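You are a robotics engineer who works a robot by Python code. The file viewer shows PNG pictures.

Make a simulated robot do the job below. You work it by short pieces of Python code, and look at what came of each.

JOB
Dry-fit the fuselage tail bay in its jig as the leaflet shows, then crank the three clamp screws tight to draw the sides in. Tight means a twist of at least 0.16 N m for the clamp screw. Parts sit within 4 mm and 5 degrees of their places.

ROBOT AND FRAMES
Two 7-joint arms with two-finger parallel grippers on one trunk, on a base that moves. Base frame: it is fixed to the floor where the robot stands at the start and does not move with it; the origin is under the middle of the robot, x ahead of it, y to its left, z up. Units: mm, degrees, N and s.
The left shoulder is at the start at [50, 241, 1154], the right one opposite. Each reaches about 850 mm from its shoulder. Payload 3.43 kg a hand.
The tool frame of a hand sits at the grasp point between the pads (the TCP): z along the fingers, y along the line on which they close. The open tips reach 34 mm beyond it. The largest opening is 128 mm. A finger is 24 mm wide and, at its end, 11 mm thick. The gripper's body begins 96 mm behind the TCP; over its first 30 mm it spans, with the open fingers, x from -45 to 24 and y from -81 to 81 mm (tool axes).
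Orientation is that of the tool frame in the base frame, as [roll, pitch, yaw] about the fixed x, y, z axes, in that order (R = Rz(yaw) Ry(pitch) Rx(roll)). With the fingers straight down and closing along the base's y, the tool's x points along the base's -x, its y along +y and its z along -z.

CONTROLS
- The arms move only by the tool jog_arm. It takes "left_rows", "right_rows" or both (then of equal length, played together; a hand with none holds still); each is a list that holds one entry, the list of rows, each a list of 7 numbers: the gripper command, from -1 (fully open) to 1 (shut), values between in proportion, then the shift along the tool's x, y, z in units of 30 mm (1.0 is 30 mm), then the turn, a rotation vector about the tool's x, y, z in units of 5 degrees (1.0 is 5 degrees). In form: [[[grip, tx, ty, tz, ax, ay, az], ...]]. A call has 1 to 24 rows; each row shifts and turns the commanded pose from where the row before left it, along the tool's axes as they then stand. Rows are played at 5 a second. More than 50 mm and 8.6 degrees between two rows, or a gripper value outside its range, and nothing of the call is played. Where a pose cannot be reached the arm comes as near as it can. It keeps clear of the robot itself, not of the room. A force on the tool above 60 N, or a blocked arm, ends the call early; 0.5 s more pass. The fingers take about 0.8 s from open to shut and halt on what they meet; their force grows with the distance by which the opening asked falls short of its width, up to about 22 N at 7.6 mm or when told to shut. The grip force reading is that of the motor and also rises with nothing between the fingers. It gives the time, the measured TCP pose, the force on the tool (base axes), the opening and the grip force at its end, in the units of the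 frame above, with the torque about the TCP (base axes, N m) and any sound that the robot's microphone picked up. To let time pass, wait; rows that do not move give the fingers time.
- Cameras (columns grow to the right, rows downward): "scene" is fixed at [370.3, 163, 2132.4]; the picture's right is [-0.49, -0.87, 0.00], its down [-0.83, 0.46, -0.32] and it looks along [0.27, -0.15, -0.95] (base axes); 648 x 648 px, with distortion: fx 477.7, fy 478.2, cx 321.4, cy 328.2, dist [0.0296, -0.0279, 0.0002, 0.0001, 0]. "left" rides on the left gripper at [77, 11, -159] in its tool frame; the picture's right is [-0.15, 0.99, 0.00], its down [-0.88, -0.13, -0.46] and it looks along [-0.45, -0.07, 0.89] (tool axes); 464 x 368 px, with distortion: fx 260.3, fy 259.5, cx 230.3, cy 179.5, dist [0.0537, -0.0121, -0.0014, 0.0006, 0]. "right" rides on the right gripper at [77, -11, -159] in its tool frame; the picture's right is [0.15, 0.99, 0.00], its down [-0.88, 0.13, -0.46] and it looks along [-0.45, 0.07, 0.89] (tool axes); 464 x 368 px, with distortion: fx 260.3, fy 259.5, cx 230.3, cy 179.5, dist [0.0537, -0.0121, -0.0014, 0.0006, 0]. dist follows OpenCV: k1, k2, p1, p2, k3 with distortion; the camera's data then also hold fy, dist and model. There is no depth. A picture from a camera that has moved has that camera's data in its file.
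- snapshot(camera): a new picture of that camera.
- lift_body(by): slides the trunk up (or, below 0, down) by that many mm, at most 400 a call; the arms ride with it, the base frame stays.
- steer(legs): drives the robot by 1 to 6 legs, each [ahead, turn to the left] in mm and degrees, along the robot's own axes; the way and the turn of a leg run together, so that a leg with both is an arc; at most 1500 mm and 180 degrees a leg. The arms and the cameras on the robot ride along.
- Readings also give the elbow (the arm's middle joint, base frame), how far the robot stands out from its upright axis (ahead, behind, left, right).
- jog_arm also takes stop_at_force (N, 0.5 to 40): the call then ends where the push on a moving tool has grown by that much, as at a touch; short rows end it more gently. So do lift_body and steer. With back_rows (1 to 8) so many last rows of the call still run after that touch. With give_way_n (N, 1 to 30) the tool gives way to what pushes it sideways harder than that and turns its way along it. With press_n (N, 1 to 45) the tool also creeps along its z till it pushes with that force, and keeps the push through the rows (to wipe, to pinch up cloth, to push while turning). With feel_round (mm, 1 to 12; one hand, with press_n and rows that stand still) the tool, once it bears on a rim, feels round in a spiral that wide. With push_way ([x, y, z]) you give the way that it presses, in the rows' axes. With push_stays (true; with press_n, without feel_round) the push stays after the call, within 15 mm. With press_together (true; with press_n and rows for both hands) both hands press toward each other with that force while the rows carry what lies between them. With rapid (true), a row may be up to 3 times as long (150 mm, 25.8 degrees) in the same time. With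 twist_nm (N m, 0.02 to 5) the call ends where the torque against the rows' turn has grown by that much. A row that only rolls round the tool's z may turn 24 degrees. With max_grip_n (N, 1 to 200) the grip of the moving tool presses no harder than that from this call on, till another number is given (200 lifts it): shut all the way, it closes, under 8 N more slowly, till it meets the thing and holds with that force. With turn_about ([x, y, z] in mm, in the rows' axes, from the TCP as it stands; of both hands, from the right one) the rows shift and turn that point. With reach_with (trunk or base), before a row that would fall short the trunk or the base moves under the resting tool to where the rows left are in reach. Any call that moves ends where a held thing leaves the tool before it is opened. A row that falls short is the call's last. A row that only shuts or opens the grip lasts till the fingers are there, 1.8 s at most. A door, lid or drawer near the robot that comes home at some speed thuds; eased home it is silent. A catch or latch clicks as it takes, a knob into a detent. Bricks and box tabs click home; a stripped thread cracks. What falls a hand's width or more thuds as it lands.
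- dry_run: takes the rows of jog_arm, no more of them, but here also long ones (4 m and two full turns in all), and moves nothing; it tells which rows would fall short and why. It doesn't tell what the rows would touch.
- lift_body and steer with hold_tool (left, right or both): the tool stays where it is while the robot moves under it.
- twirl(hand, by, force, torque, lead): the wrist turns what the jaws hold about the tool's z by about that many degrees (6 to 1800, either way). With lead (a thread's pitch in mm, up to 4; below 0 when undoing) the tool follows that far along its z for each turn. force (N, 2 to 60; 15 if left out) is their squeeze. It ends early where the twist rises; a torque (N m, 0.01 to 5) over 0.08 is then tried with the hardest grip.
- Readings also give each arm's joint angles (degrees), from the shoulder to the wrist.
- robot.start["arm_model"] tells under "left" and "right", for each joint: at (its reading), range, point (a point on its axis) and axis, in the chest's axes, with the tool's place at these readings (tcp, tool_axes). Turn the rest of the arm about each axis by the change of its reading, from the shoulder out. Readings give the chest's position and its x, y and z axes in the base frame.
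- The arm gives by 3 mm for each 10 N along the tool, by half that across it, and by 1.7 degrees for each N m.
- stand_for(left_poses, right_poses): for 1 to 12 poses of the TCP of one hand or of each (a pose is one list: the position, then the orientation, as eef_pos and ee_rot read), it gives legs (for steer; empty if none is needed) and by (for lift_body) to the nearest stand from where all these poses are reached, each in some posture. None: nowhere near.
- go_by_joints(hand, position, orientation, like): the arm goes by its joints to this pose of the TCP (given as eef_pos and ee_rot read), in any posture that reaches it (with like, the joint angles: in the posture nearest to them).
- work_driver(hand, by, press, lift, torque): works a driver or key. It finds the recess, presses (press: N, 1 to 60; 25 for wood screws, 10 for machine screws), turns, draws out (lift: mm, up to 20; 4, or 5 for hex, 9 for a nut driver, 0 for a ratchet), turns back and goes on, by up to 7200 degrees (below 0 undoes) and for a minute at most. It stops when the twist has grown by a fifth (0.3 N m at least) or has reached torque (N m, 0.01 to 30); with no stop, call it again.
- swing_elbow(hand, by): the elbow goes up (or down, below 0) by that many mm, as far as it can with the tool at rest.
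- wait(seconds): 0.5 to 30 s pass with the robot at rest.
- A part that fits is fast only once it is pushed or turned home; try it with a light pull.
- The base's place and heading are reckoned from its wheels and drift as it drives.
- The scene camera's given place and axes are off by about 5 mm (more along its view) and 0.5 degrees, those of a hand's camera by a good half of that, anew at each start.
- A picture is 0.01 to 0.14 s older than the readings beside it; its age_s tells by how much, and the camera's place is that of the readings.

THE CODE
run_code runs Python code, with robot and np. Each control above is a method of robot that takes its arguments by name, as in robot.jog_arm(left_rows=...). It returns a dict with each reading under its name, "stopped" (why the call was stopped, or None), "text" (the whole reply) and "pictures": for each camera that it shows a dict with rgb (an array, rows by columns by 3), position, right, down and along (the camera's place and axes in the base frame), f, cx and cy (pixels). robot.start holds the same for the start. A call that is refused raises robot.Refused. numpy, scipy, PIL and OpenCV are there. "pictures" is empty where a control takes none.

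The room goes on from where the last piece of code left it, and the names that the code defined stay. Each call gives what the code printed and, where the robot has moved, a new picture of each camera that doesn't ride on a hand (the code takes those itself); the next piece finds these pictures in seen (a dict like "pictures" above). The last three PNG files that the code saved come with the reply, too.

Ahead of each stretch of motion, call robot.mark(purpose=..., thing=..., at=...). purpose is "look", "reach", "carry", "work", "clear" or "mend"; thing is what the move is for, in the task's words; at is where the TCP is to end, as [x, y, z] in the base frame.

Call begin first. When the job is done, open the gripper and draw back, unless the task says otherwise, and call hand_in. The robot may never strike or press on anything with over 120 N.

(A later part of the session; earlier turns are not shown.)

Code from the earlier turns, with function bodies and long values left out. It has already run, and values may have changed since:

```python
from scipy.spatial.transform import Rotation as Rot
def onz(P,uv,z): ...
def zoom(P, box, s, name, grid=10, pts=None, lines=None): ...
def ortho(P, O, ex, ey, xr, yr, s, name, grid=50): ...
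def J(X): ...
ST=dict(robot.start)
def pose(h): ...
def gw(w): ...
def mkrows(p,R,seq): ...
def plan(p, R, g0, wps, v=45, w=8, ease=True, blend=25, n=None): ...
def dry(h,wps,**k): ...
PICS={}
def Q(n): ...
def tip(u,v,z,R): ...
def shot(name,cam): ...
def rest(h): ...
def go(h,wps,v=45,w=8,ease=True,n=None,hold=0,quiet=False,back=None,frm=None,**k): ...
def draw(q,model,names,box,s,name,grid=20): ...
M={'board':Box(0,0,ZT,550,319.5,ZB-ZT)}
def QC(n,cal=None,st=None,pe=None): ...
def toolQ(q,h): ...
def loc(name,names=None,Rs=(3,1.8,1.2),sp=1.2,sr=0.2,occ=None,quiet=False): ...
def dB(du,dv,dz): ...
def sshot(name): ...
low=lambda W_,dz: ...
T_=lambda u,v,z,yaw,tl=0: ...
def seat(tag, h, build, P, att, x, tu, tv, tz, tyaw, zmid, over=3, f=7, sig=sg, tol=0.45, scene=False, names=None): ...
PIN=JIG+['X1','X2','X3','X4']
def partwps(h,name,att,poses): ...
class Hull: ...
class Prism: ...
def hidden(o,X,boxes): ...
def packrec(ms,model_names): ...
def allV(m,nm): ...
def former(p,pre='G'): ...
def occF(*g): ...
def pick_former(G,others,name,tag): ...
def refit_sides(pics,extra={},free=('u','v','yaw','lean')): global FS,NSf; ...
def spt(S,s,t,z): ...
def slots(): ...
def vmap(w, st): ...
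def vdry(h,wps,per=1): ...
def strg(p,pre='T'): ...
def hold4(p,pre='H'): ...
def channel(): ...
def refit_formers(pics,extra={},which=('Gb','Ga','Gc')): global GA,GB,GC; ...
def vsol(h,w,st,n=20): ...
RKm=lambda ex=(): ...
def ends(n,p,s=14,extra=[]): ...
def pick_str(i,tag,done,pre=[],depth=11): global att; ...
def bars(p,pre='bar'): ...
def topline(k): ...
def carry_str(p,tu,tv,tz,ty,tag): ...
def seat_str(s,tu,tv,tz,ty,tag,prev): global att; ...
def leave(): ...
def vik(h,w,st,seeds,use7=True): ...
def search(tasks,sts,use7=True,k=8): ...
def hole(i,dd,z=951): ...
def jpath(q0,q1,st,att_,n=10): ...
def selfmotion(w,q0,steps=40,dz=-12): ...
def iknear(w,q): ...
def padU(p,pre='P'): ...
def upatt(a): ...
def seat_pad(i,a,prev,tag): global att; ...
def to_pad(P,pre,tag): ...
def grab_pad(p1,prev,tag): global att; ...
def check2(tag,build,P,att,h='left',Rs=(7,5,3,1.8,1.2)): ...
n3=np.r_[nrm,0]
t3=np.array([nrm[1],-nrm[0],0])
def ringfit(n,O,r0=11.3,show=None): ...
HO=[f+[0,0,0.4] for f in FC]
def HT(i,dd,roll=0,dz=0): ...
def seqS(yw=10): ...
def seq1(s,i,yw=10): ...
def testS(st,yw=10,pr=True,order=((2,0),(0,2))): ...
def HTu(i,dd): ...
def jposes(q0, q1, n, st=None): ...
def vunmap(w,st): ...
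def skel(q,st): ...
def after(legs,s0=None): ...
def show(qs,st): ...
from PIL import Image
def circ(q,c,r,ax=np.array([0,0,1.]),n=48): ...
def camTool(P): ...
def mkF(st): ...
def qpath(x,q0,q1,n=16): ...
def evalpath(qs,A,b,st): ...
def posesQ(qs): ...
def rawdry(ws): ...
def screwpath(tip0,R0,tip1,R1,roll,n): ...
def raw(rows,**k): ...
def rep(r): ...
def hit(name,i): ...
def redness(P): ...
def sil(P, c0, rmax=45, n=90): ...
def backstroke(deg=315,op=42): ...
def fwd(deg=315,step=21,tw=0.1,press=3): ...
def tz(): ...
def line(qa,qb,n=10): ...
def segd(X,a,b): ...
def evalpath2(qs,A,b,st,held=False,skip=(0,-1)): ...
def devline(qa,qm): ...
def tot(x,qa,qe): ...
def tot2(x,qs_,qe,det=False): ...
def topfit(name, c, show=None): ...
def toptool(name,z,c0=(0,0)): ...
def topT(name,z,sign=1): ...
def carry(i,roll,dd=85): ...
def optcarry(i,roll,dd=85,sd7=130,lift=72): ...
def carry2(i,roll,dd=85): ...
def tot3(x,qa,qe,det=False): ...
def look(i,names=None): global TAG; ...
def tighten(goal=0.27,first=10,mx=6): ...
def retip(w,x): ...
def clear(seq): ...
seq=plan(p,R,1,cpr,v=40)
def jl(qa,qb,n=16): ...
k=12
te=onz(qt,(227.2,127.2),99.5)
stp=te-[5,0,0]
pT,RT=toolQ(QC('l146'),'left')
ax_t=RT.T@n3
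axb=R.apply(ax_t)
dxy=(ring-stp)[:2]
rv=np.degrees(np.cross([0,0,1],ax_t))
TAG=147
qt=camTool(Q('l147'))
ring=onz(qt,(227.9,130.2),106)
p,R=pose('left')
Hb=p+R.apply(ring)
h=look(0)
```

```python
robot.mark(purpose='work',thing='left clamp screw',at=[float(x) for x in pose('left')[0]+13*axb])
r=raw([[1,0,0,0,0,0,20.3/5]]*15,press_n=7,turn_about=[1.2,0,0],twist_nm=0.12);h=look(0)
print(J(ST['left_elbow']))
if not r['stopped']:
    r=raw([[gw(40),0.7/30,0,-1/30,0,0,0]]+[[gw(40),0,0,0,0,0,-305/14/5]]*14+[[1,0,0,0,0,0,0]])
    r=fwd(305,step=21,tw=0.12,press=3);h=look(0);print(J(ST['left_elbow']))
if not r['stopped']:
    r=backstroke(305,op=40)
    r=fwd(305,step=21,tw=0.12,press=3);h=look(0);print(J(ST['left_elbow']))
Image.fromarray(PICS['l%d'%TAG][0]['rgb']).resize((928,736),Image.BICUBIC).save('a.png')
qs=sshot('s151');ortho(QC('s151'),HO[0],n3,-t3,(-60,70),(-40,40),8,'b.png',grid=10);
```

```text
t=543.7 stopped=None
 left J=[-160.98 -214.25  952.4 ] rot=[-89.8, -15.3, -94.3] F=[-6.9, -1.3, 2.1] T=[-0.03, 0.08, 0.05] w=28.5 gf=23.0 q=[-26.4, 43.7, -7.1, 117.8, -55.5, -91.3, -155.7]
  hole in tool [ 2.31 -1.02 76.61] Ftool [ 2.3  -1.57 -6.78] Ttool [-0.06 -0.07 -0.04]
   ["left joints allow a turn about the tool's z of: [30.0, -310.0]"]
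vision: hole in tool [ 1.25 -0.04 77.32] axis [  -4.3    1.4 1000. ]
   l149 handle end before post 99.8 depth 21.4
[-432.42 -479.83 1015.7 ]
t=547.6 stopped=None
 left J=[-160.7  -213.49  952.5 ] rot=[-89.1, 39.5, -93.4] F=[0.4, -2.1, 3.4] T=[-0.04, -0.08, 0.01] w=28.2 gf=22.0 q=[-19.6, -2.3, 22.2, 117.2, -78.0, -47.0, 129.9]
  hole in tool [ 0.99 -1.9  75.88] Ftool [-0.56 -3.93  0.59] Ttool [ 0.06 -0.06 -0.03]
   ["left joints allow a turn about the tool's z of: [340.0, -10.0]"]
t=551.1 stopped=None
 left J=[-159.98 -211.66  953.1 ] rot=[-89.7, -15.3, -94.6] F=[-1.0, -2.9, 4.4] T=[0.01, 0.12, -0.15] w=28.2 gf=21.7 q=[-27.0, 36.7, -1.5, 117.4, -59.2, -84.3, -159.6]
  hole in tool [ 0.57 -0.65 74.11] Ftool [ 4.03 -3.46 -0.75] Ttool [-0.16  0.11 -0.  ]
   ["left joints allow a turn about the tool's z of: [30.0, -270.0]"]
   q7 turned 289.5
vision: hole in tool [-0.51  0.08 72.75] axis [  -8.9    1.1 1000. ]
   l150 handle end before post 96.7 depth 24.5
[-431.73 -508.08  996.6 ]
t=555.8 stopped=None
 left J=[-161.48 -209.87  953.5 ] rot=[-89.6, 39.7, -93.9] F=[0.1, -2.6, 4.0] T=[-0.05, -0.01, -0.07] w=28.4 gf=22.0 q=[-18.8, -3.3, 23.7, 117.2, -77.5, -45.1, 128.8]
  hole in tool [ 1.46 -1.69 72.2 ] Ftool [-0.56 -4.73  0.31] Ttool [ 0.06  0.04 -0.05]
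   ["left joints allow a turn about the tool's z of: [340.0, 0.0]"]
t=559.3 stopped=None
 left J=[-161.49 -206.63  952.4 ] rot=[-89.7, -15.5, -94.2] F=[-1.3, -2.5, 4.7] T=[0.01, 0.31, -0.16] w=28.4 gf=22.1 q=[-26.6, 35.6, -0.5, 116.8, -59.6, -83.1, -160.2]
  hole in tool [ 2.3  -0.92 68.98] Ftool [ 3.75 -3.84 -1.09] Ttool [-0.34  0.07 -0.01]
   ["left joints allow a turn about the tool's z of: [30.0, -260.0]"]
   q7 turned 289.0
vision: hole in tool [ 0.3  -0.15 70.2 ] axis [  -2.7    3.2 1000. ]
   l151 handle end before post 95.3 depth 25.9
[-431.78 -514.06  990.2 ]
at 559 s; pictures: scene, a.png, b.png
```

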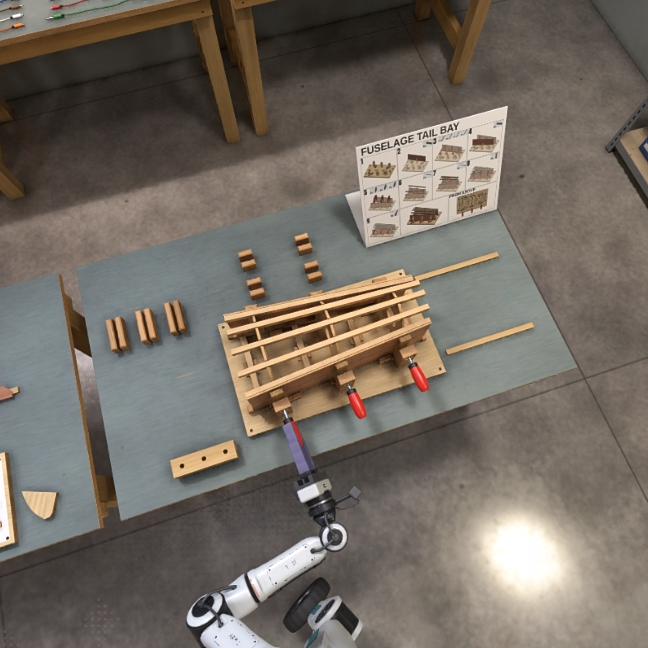

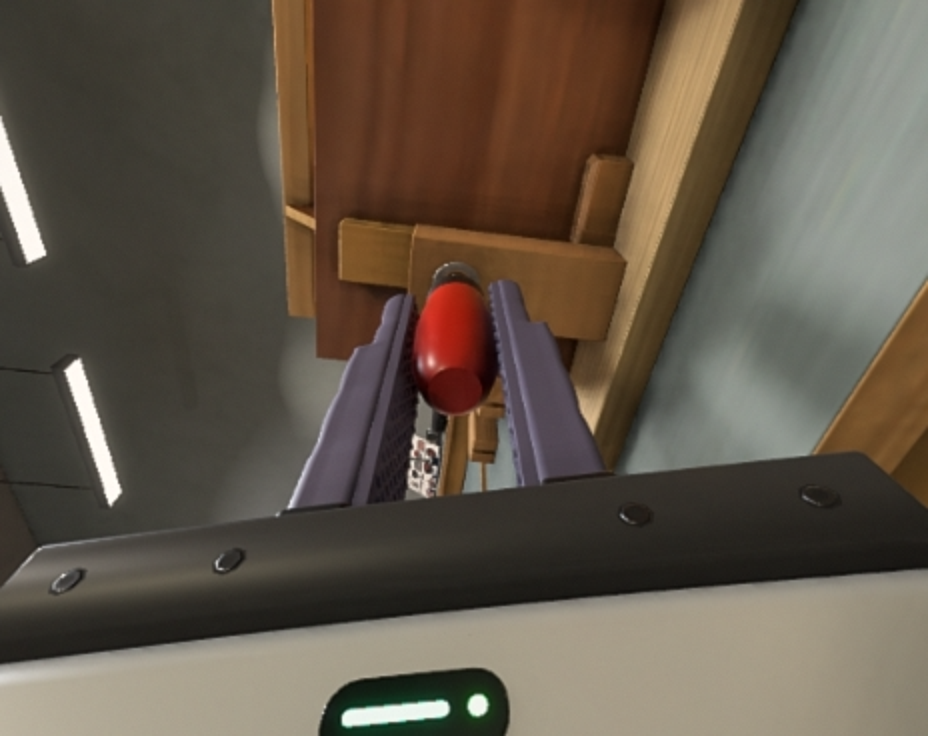

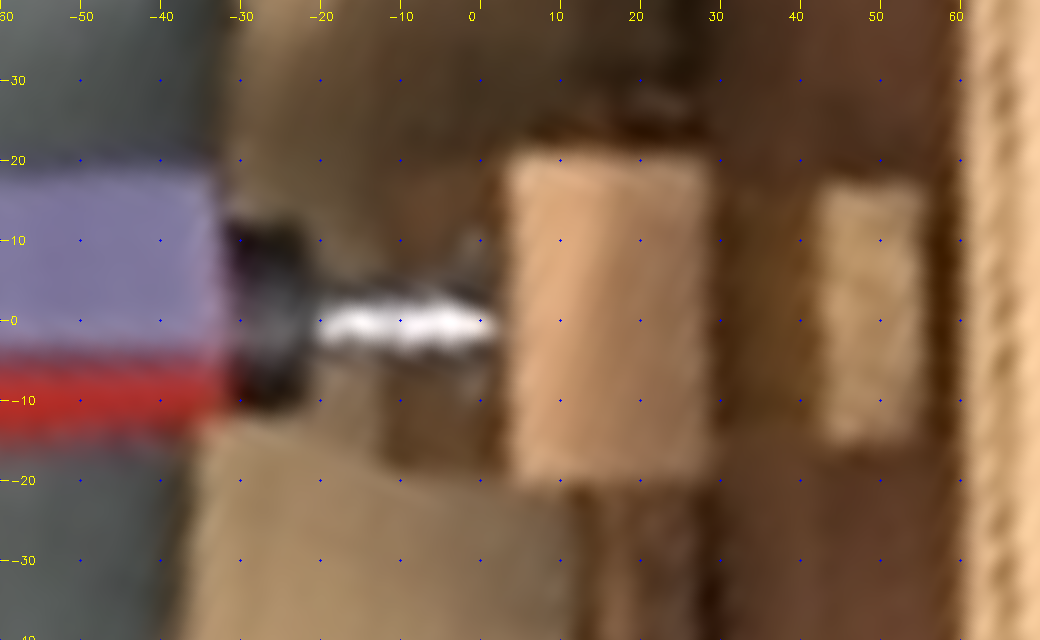

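```python
def backstroke2(deg,op=40):
    p,R=pose('left');F=R.inv().apply(ST['left_wrist_force']);s=0.13*F[:2];n=int(np.ceil(deg/22.5))
    return raw([[gw(op),s[0]/30,s[1]/30,0,0,0,0]]+[[gw(op),0,0,0,0,0,-deg/n/5]]*n+[[1,0,0,0,0,0,0]])
r=backstroke2(305)
r=fwd(305,step=18,tw=0.12,press=3);h=look(0)
if not r['stopped']:
    r=backstroke(305,op=40)
    r=fwd(130,step=10,tw=0.12,press=2)
    if not r['stopped']: r=fwd(120,step=5,tw=0.12,press=2)
    if not r['stopped']: r=fwd(55,step=5,tw=0.12,press=2)
    h=look(0)
qs=sshot('s153');ortho(QC('s153'),HO[0],n3,-t3,(-60,70),(-40,40),8,'b.png',grid=10);
```

```text
t=564.0 stopped=None
 left J=[-162.07 -206.22  954.7 ] rot=[-89.2, 39.4, -93.6] F=[0.0, -2.6, 2.0] T=[-0.01, -0.08, -0.03] w=28.4 gf=22.4 q=[-18.6, -2.6, 23.8, 116.7, -77.2, -45.3, 129.2]
  hole in tool [ 2.7  -0.69 68.5 ] Ftool [ 0.74 -3.19  0.21] Ttool [ 0.08 -0.03 -0.01]
   ["left joints allow a turn about the tool's z of: [340.0, 0.0]"]
t=568.0 stopped=None
 left J=[-161.09 -202.21  952.3 ] rot=[-89.8, -15.2, -94.3] F=[-1.4, -2.7, 3.7] T=[0.02, 0.31, -0.24] w=28.4 gf=21.7 q=[-26.5, 38.0, -1.5, 116.5, -58.0, -84.6, -159.1]
  hole in tool [ 1.46 -1.4  64.61] Ftool [ 3.67 -2.84 -1.18] Ttool [-0.36  0.15 -0.  ]
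   ["left joints allow a turn about the tool's z of: [30.0, -270.0]"]
   q7 turned 288.29999999999995
vision: hole in tool [ 0.63 -0.29 66.29] axis [  -3.7    1.5 1000. ]
   l152 handle end before post 92.1 depth 29.1
t=572.5 stopped=None
 left J=[-161.61 -202.1   953.8 ] rot=[-89.2, 39.3, -93.7] F=[-0.1, -3.9, 3.3] T=[0.0, 0.07, 0.05] w=28.4 gf=21.9 q=[-18.1, -2.3, 24.2, 116.3, -76.7, -45.1, 128.8]
  hole in tool [ 1.39 -0.83 64.44] Ftool [ 0.93 -5.02  0.22] Ttool [-0.09  0.01 -0.01]
   ["left joints allow a turn about the tool's z of: [340.0, -10.0]"]
t=575.5 stopped=None
 left J=[-160.75 -201.15  953.1 ] rot=[89.8, 10.7, 85.2] F=[-1.7, -3.4, 3.0] T=[-0.03, 0.24, -0.11] w=28.4 gf=21.7 q=[-23.2, 12.0, 14.9, 116.5, -69.9, -59.5, 3.9]
  hole in tool [-0.22  0.91 63.57] Ftool [-4.03  2.3  -1.4 ] Ttool [ 0.25 -0.06 -0.05]
   ["left joints allow a turn about the tool's z of: [210.0, -110.0]"]
   q7 turned 124.9
t=579.6 stopped=stopped in row 18 (left hand): the torque grew by the amount asked; the commanded pose is now the measured one
 left J=[-159.7  -200.17  952.5 ] rot=[88.5, -71.6, 87.3] F=[-0.1, -1.4, 0.8] T=[0.18, 0.06, 0.06] w=28.4 gf=22.0 q=[-25.2, 23.5, 7.7, 116.0, -65.5, -71.0, -73.0]
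  hole in tool [ 1.29  0.02 62.69] Ftool [0.32 1.58 0.01] Ttool [ 0.08 -0.05  0.18]
   ["left joints allow a turn about the tool's z of: [130.0, -180.0]", 'stopped in row 18 (left hand): the torque grew by the amount asked; the commanded pose is now the measured one']
   q7 turned 76.9
vision: hole in tool [ 0.28 -0.38 63.09] axis [  -7.5   -4.4 1000. ]
   l153 handle end before post 90.2 depth 31.0
at 580 s; pictures: scene, b.png
```

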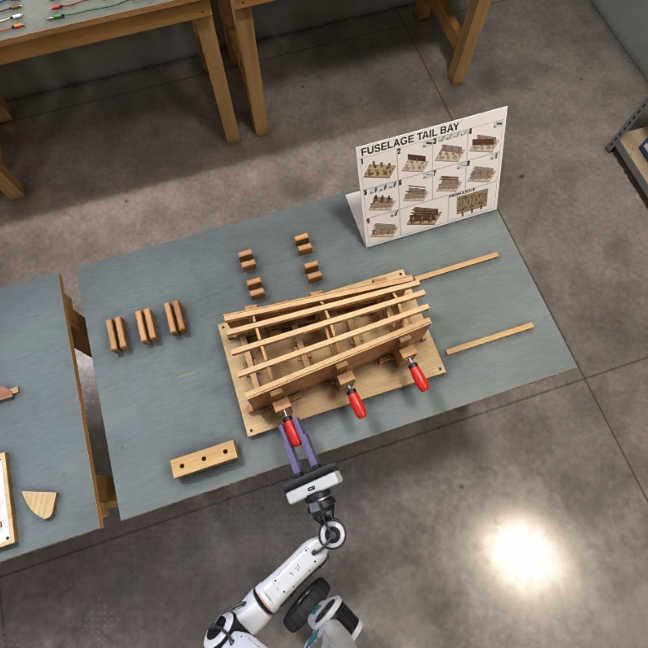

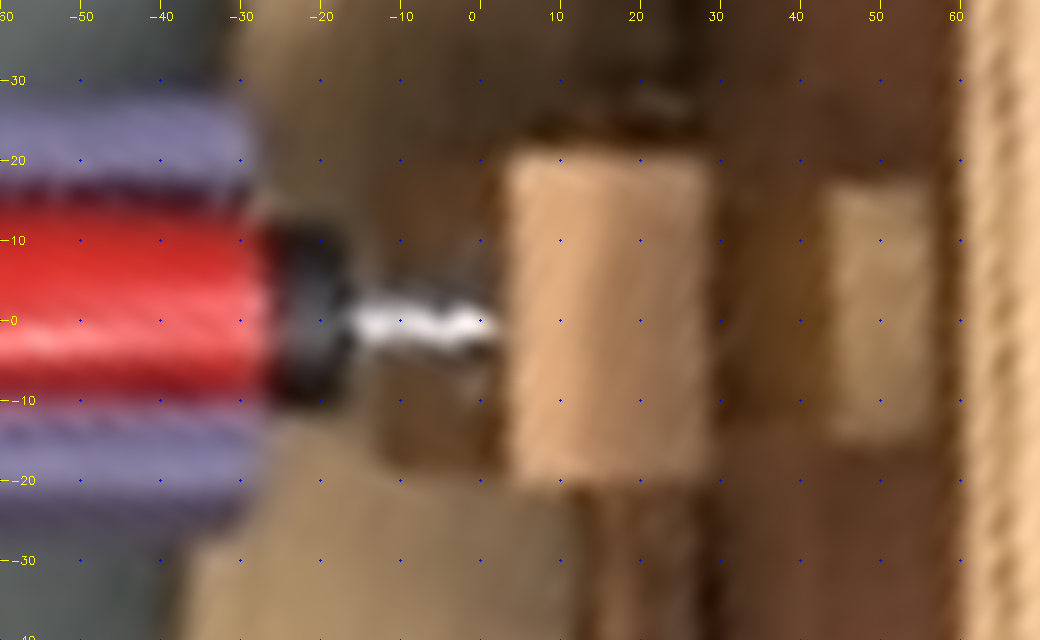

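```python
t=tighten(goal=0.29,first=10)
rest('left');shot('l154','left');TAG=154;d=loc('l154',names=PIN,Rs=(2.5,1.5,1.2),sp=2.5);h=hit('l154',0)
Image.fromarray(PICS['l154'][0]['rgb']).resize((928,736),Image.BICUBIC).save('a.png')
print(ST['left_joint angles'])
```

```text
turned 8.9 (sum 8.9) twist 0.294 None []
l154 n 190 med 0.14 true tip [-163.13 -166.51  950.95] true-reckoned [ 0.98 -1.29 -2.43] rot [-0.14 -0.03 -0.01]
vision: hole in tool [ 0.36 -0.35 62.94] axis [  -4.4   -5.2 1000. ]
[-25.6, 25.0, 7.0, 116.2, -64.6, -72.3, -81.5]
at 581 s; pictures: scene, a.png
```

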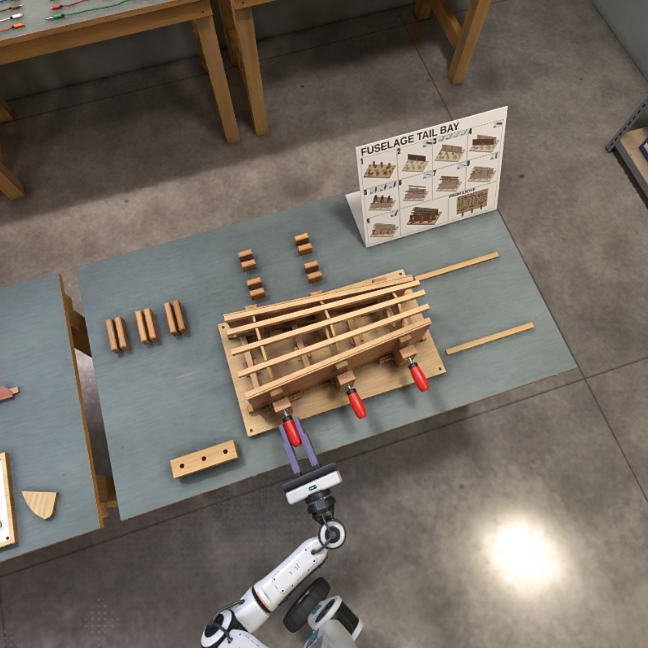

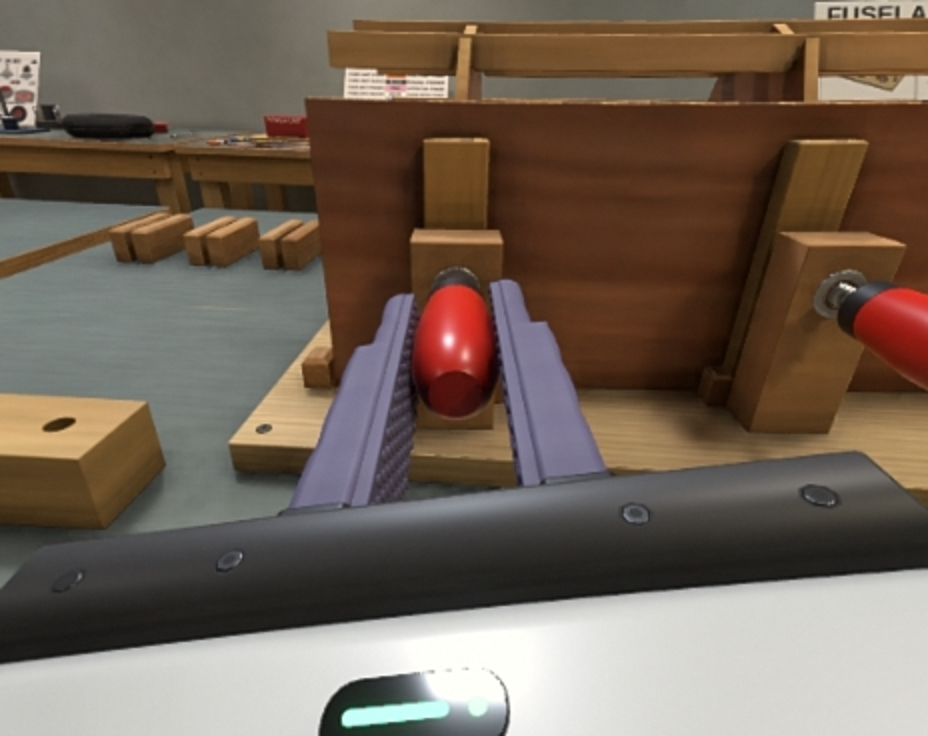

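```python
def revisit(i):
    global Hb,TAG
    p,R=rest('left');robot.mark(purpose='clear',thing='clamp screw',at=[float(x) for x in p-80*axb])
    raw([[gw(46),0,0,0,0,0,0]])
    p,R=rest('left');Rn=HTu(i,0)[1]*Rot.from_euler('z',-10,degrees=True);off=dB(-1,1.3,1.8)
    fin=tip(*(HO[i]-30*n3),Rn)+off;pre=tip(*(HO[i]-112*n3),Rn)+off
    wps=[(p-82*axb,R),(pre,Rn),(fin,Rn)];txt=dry('left',wps);print(txt)
    if not txt.startswith('every'): return
    robot.mark(purpose='reach',thing=['left','middle','right'][i]+' clamp screw',at=[float(x) for x in fin])
    # rows end exactly on the corners, so that the fingers pass behind the handles
    seq=plan(p,R,gw(46),wps[:1],n=3)+plan(wps[0][0],R,gw(46),wps[1:2],n=5)+plan(pre,Rn,gw(46),wps[2:],n=4)
    r=raw(mkrows(p,R,seq),stop_at_force=None) if False else raw(mkrows(p,R,seq))
    rest('left');TAG+=1;n='l%d'%TAG;shot(n,'left');loc(n,names=PIN,Rs=(3,1.8,1.2),sp=2.5);h=hit(n,i)
    p,R=pose('left');Hb=p+R.apply(h);Image.fromarray(PICS[n][0]['rgb']).resize((928,736),Image.BICUBIC).save('a.png')
    return h
h=revisit(1)
```

```text
t=581.4 stopped=None
 left J=[-159.92 -200.    952.5 ] rot=[86.6, -80.9, 89.1] F=[0.7, 1.3, -0.1] T=[0.0, 0.05, 0.01] w=46.4 gf=0.1 q=[-25.5, 25.0, 6.9, 116.0, -64.8, -72.3, -81.7]
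  hole in tool [ 1.2  -0.13 62.51] Ftool [ 0.11 -1.35  0.6 ] Ttool [ 0.02 -0.05 -0.  ]
   ["left joints allow a turn about the tool's z of: [120.0, -190.0]"]
every row is in reach
t=584.4 stopped=None
 left J=[   8.07 -187.21  953.6 ] rot=[90.2, -80.4, 85.6] F=[0.4, 0.5, -0.4] T=[0.0, 0.03, 0.02] w=46.4 gf=0.0 q=[6.8, 14.8, -5.5, 93.3, -72.0, -73.7, -89.2]
  hole in tool [  28.82 -166.25   64.15] Ftool [-0.31 -0.59  0.36] Ttool [ 0.03 -0.03 -0.  ]
   ["left joints allow a turn about the tool's z of: [150.0, -260.0]"]
l155 n 313 med 0.17 true tip [   5.68 -151.7   951.44] true-reckoned [ 1.3  -0.52 -1.63] rot [-0.18 -0.05 -0.1 ]
vision: hole in tool [-0.11  0.87 62.89] axis [   3.4   -3.3 1000. ]
at 584 s; pictures: scene, a.png
```

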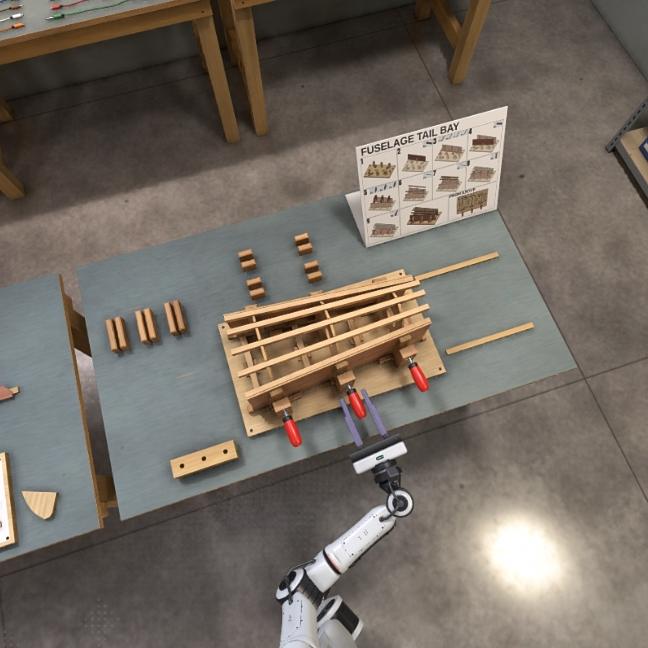

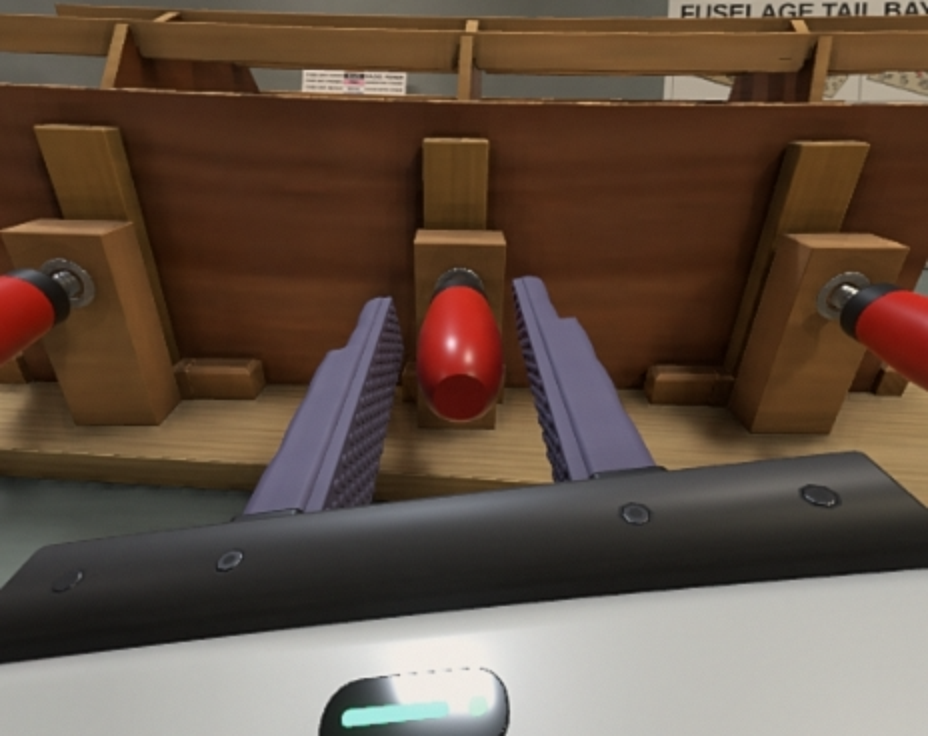

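```python
robot.mark(purpose='work',thing='middle clamp screw',at=[float(x) for x in pose('left')[0]])
r=raw([[1,0,0,0,0,0,0]])
t=tighten(goal=0.27,first=3)
```

```text
t=585.1 stopped=None
 left J=[   9.59 -185.96  953.  ] rot=[90.1, -80.4, 85.3] F=[0.7, -2.7, 0.1] T=[-0.02, -0.03, -0.1] w=28.3 gf=22.3 q=[6.8, 14.9, -5.6, 93.3, -71.9, -73.6, -89.2]
  hole in tool [ 0.81 -1.05 61.76] Ftool [-0.34  2.61  0.91] Ttool [-0.1   0.01 -0.02]
   ["left joints allow a turn about the tool's z of: [150.0, -260.0]"]
turned 2.2 (sum 2.2) twist 0.318 None []
at 586 s; pictures: scene
```

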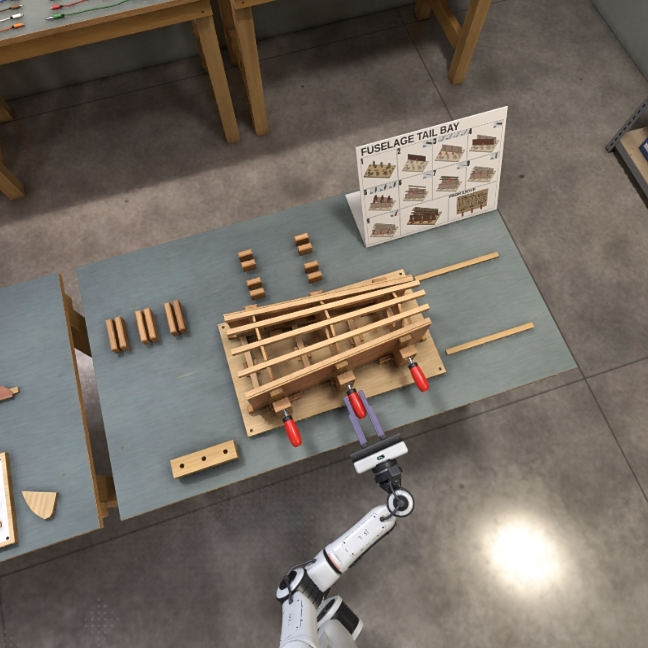

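```python
h=revisit(2)
```

```text
t=586.5 stopped=None
 left J=[   9.51 -186.68  953.7 ] rot=[91.8, -83.4, 83.8] F=[0.7, 0.7, 0.0] T=[0.06, -0.03, 0.01] w=46.3 gf=0.0 q=[7.0, 15.0, -5.9, 93.0, -71.7, -74.0, -92.1]
  hole in tool [ 0.22 -0.8  62.48] Ftool [ 0.09 -0.75  0.64] Ttool [0.01 0.03 0.06]
   ["left joints allow a turn about the tool's z of: [150.0, -260.0]"]
every row is in reach
t=589.3 stopped=None
 left J=[ 180.76 -167.69  952.6 ] rot=[89.4, -79.7, 86.6] F=[-0.3, -0.5, 0.2] T=[0.02, 0.0, 0.01] w=46.3 gf=0.1 q=[42.1, 3.5, -13.4, 42.2, -80.4, -74.2, -72.7]
  hole in tool [  31.74 -169.69   58.89] Ftool [ 0.1   0.55 -0.26] Ttool [0.01 0.   0.02]
   ["left joints allow a turn about the tool's z of: [100.0, -240.0]"]
l156 n 194 med 0.17 true tip [ 177.78 -133.89  951.58] true-reckoned [ 0.33 -0.06 -2.02] rot [-0.09 -0.16 -0.08]
vision: hole in tool [-0.01 -1.21 60.14] axis [  -2.3    3.8 1000. ]
at 589 s; pictures: scene, a.png
```

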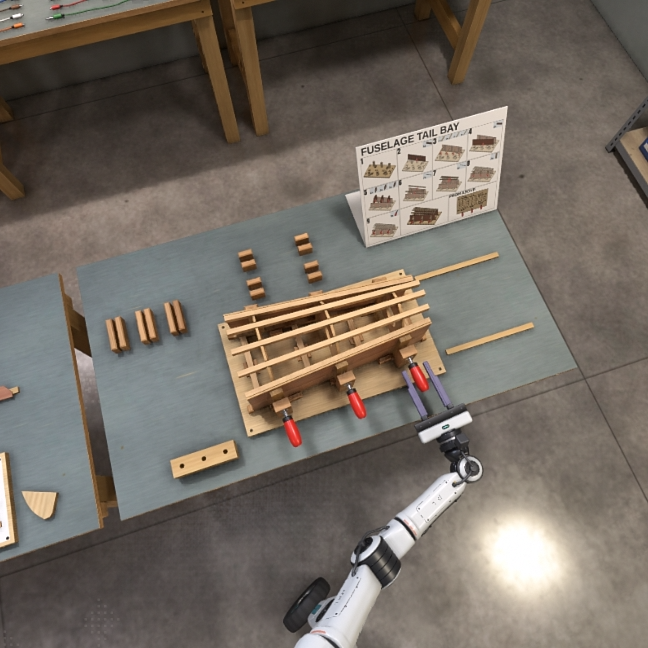

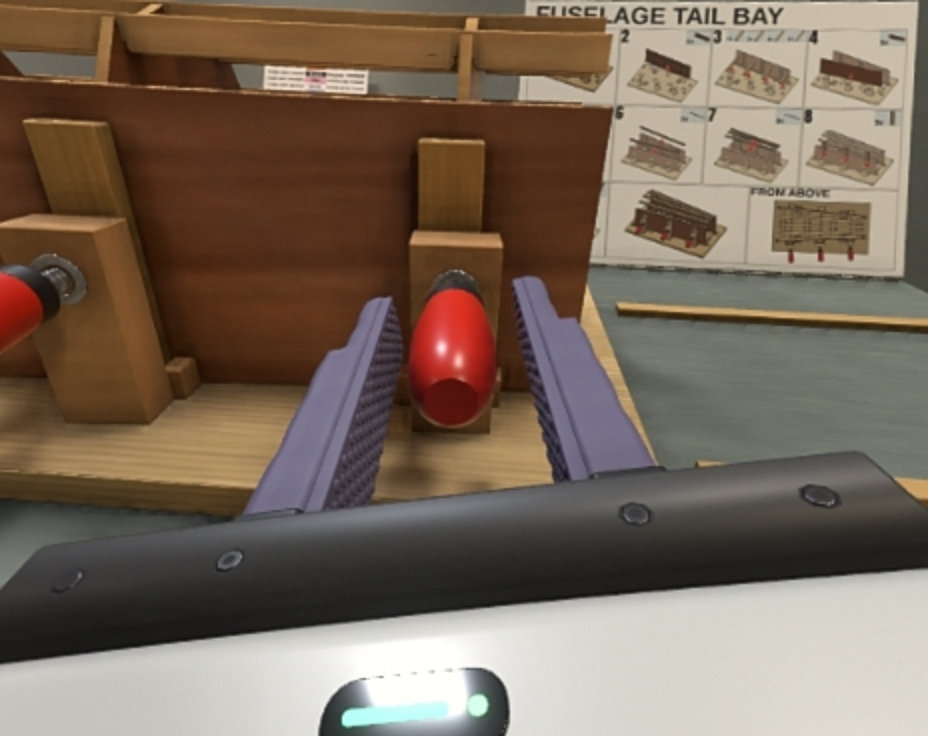

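```python
robot.mark(purpose='work',thing='right clamp screw',at=[float(x) for x in pose('left')[0]])
r=raw([[1,0,-0.5/30,0,0,0,0],[1,0,0,0,0,0,0]])
t=tighten(goal=0.23,first=2)
```

```text
t=590.7 stopped=None
 left J=[ 179.09 -168.67  953.5 ] rot=[89.7, -79.6, 86.4] F=[1.8, 0.6, 0.0] T=[-0.06, -0.02, 0.18] w=28.0 gf=21.3 q=[41.5, 3.6, -13.3, 43.5, -80.3, -74.2, -73.2]
  hole in tool [-1.17  0.46 60.96] Ftool [ 0.13 -0.71  1.76] Ttool [ 0.17  0.06 -0.06]
   ["left joints allow a turn about the tool's z of: [100.0, -240.0]"]
turned 1.3 (sum 1.3) twist 0.417 None []
at 591 s; pictures: scene
```

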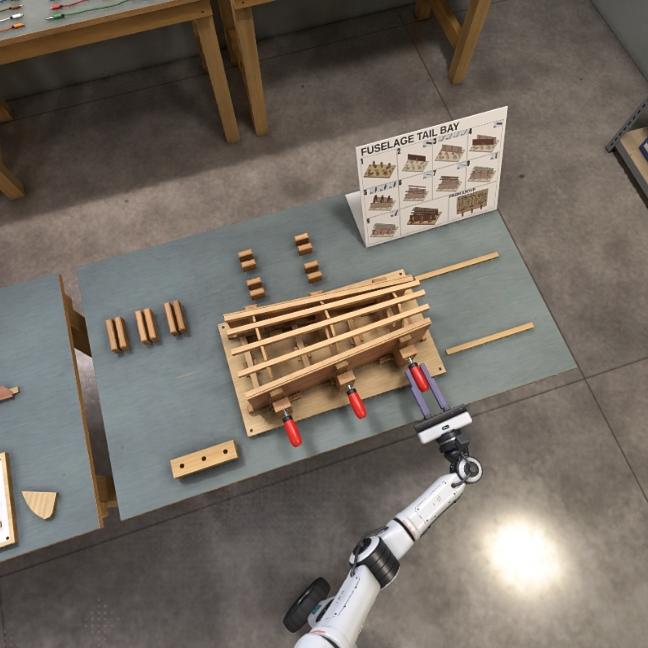

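```python
p,R=rest('left');w1=(p-85*axb,R);w2=(p-190*axb+dB(-40,0,130),R)
robot.mark(purpose='clear',thing='right clamp screw',at=[float(x) for x in w2[0]])
raw([[gw(50),0,0,0,0,0,0]])
wps=[(w1[0],R,gw(50)),(w2[0],R,gw(70))];print(dry('left',wps))
r=go('left',wps)
rest('left');shot('l157','left');sshot('s157');TAG=157
loc('l157',names=PIN,Rs=(3,1.8,1.2),sp=2.5);loc('s157')
draw(QC('l157'),M,list(M),(0,40,330,250),4,'a.png')
qs=QC('s157');draw(qs,M,list(M),(210,255,450,455),5,'b.png');zoom(qs,(210,255,450,455),5,'c.png');
```

```text
t=591.8 stopped=None
 left J=[ 178.49 -170.59  953.2 ] rot=[89.4, -81.6, 86.5] F=[0.0, -0.2, 0.6] T=[0.03, 0.01, 0.01] w=50.2 gf=0.0 q=[41.1, 3.7, -13.5, 44.0, -80.2, -74.3, -75.3]
  hole in tool [-0.98  1.09 62.82] Ftool [0.56 0.28 0.02] Ttool [ 0.01 -0.01  0.03]
   ["left joints allow a turn about the tool's z of: [100.0, -240.0]"]
every row is in reach
t=594.4 stopped=None
 left J=[ 154.36 -357.78 1084.8 ] rot=[92.1, -81.2, 83.7] F=[0.3, -0.1, 0.5] T=[0.0, 0.01, -0.01] w=70.0 gf=0.1 q=[27.2, -8.8, -22.2, 89.8, -87.9, -92.4, -109.3] 
  tip [ 150.32 -323.   1084.1 ] err [-2.1   1.8   2.22] rot [ 0.09  0.34 -0.13] settle [-1.09  0.92 -0.51] cmd-meas before None
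   ["left joints allow a turn about the tool's z of: [60.0, -280.0]"]
l157 n 145 med 0.09 true tip [ 151.94 -323.2  1081.96] true-reckoned [ 1.61 -0.2  -2.15] rot [-0.1  -0.06 -0.09]
s157 307 0.07617432255756675 [-0.07  0.04 -0.1  -0.01 -0.01 -0.  ]
at 594 s; pictures: scene, a.png, b.png, c.png
```

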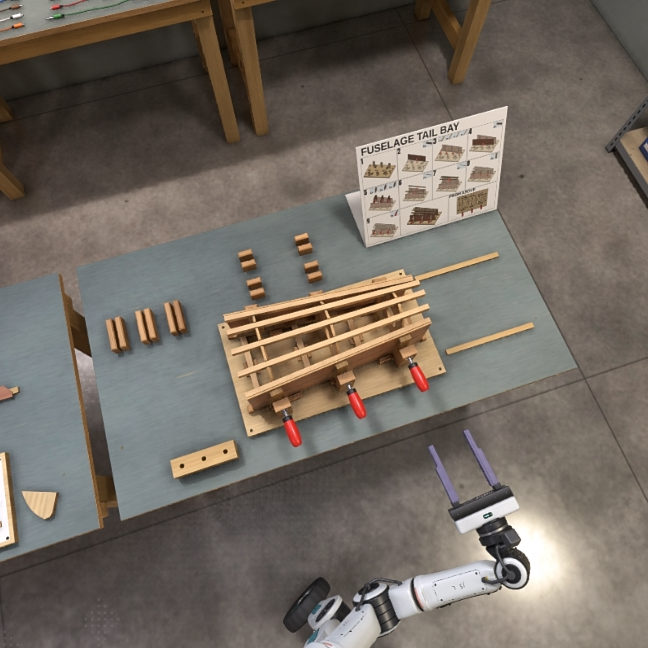

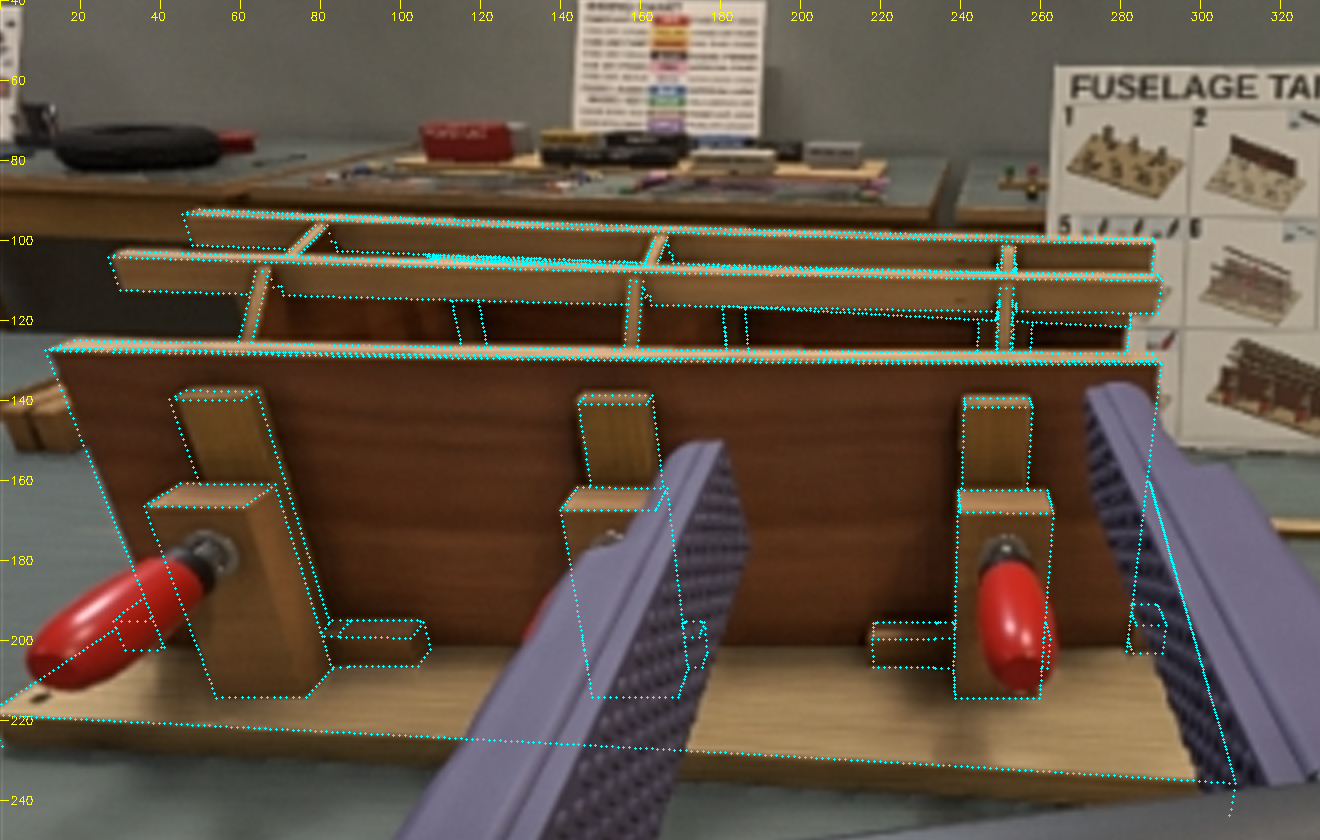

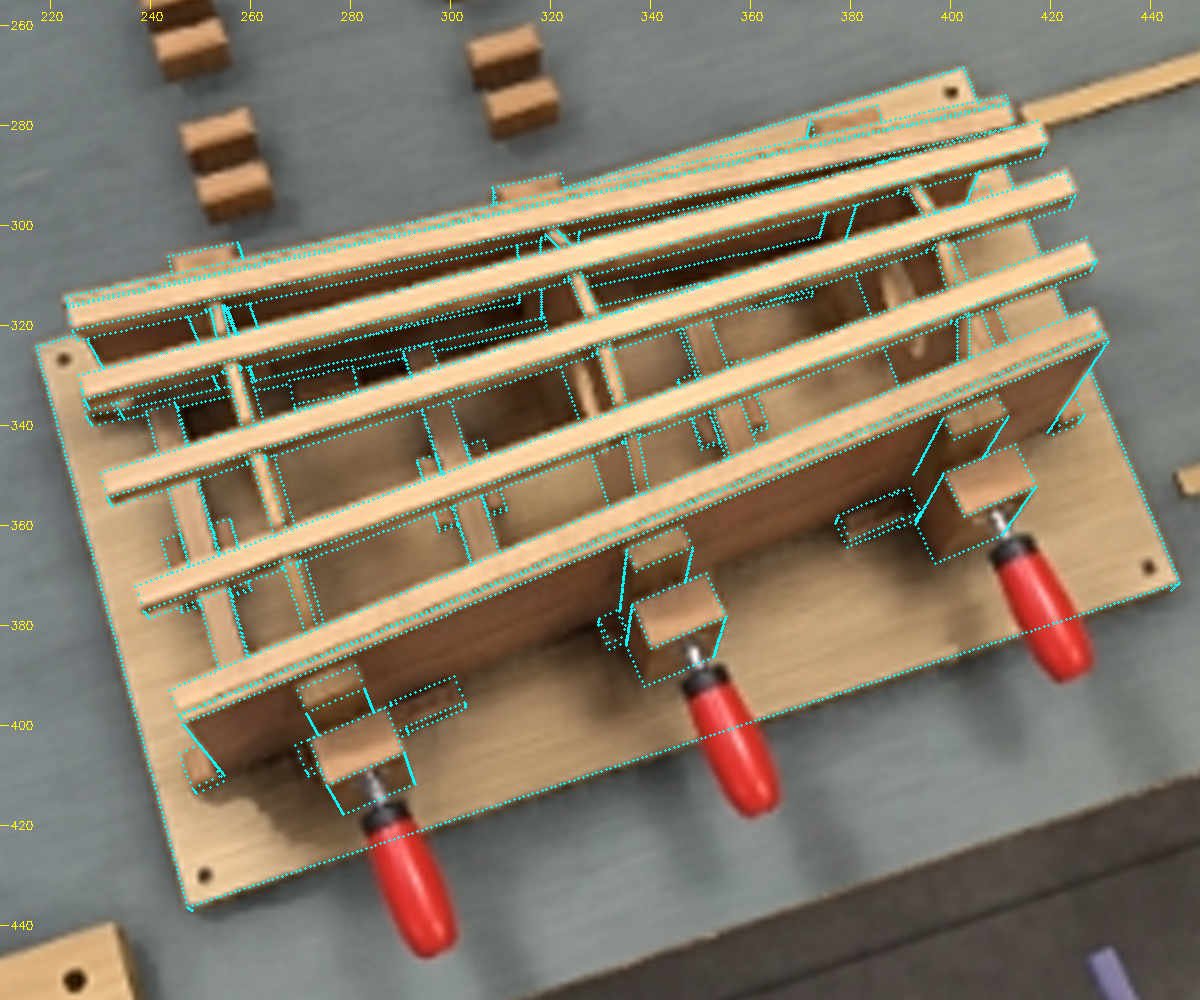

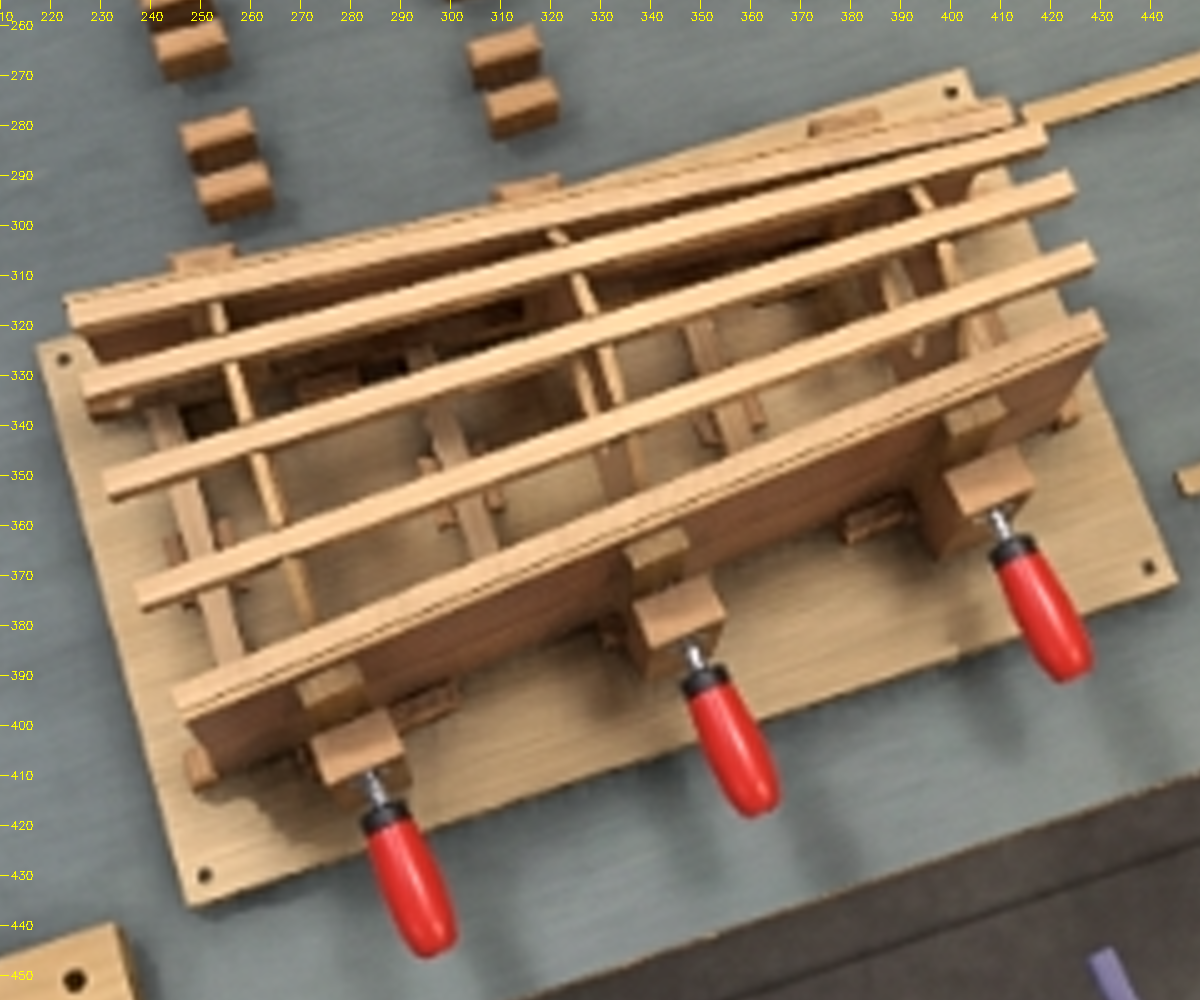

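```python
a0=robot.start['pictures']['scene']['rgb'];a1=PICS['s157'][0]['rgb']
Image.fromarray(np.hstack([a0[80:560,40:620],a1[80:560,40:620]])).resize((1740,720),Image.BICUBIC).save('a.png')
print(ST['left_width'],ST['right_width'],ST['right_grip_force'])
```

```text
70.0 21.8 0.0
at 594 s; pictures: a.png
```

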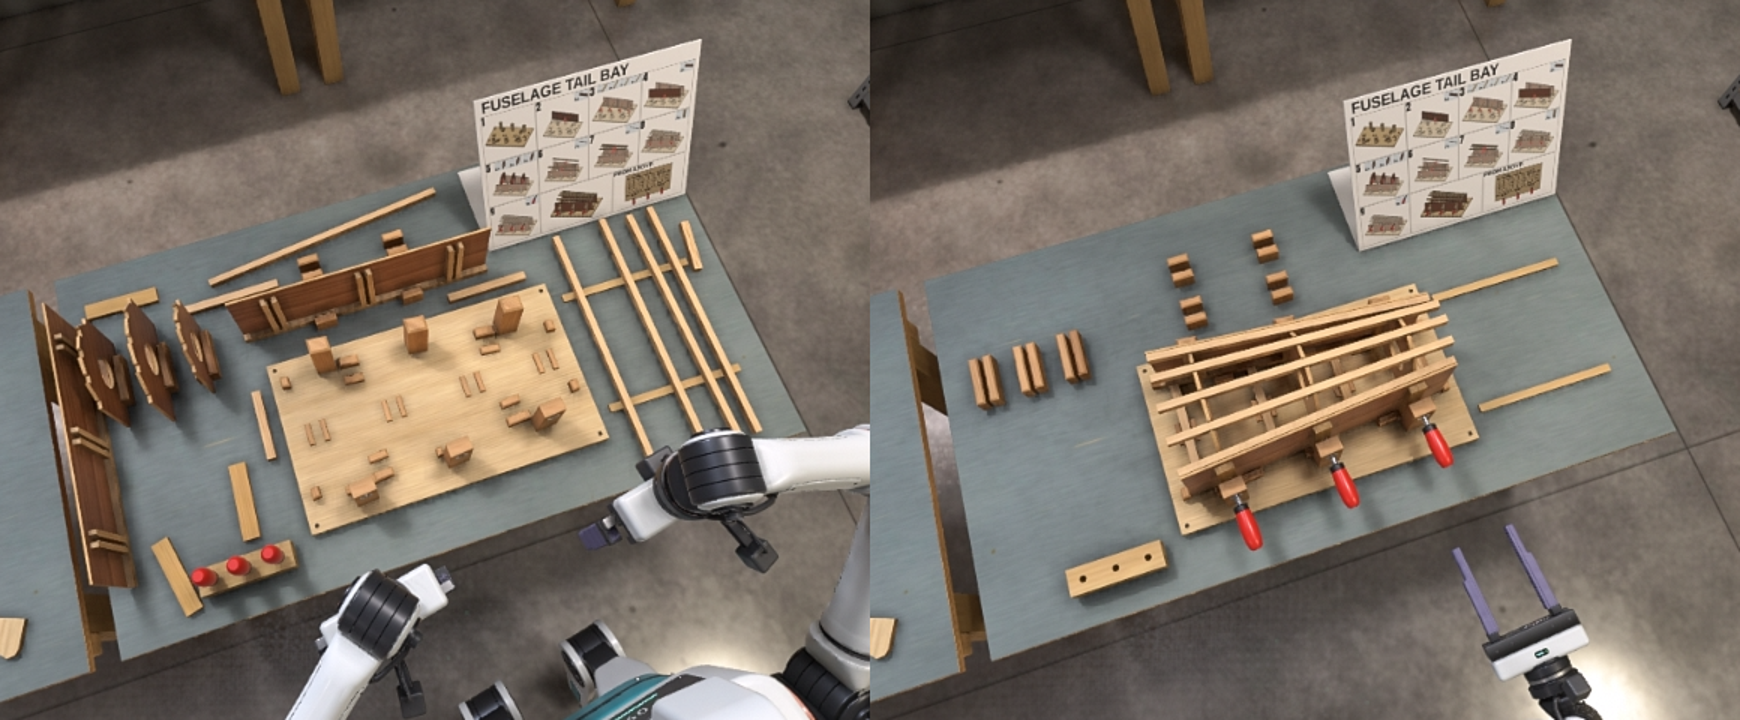

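Request:
hand_in()

```text
Handed in.
```

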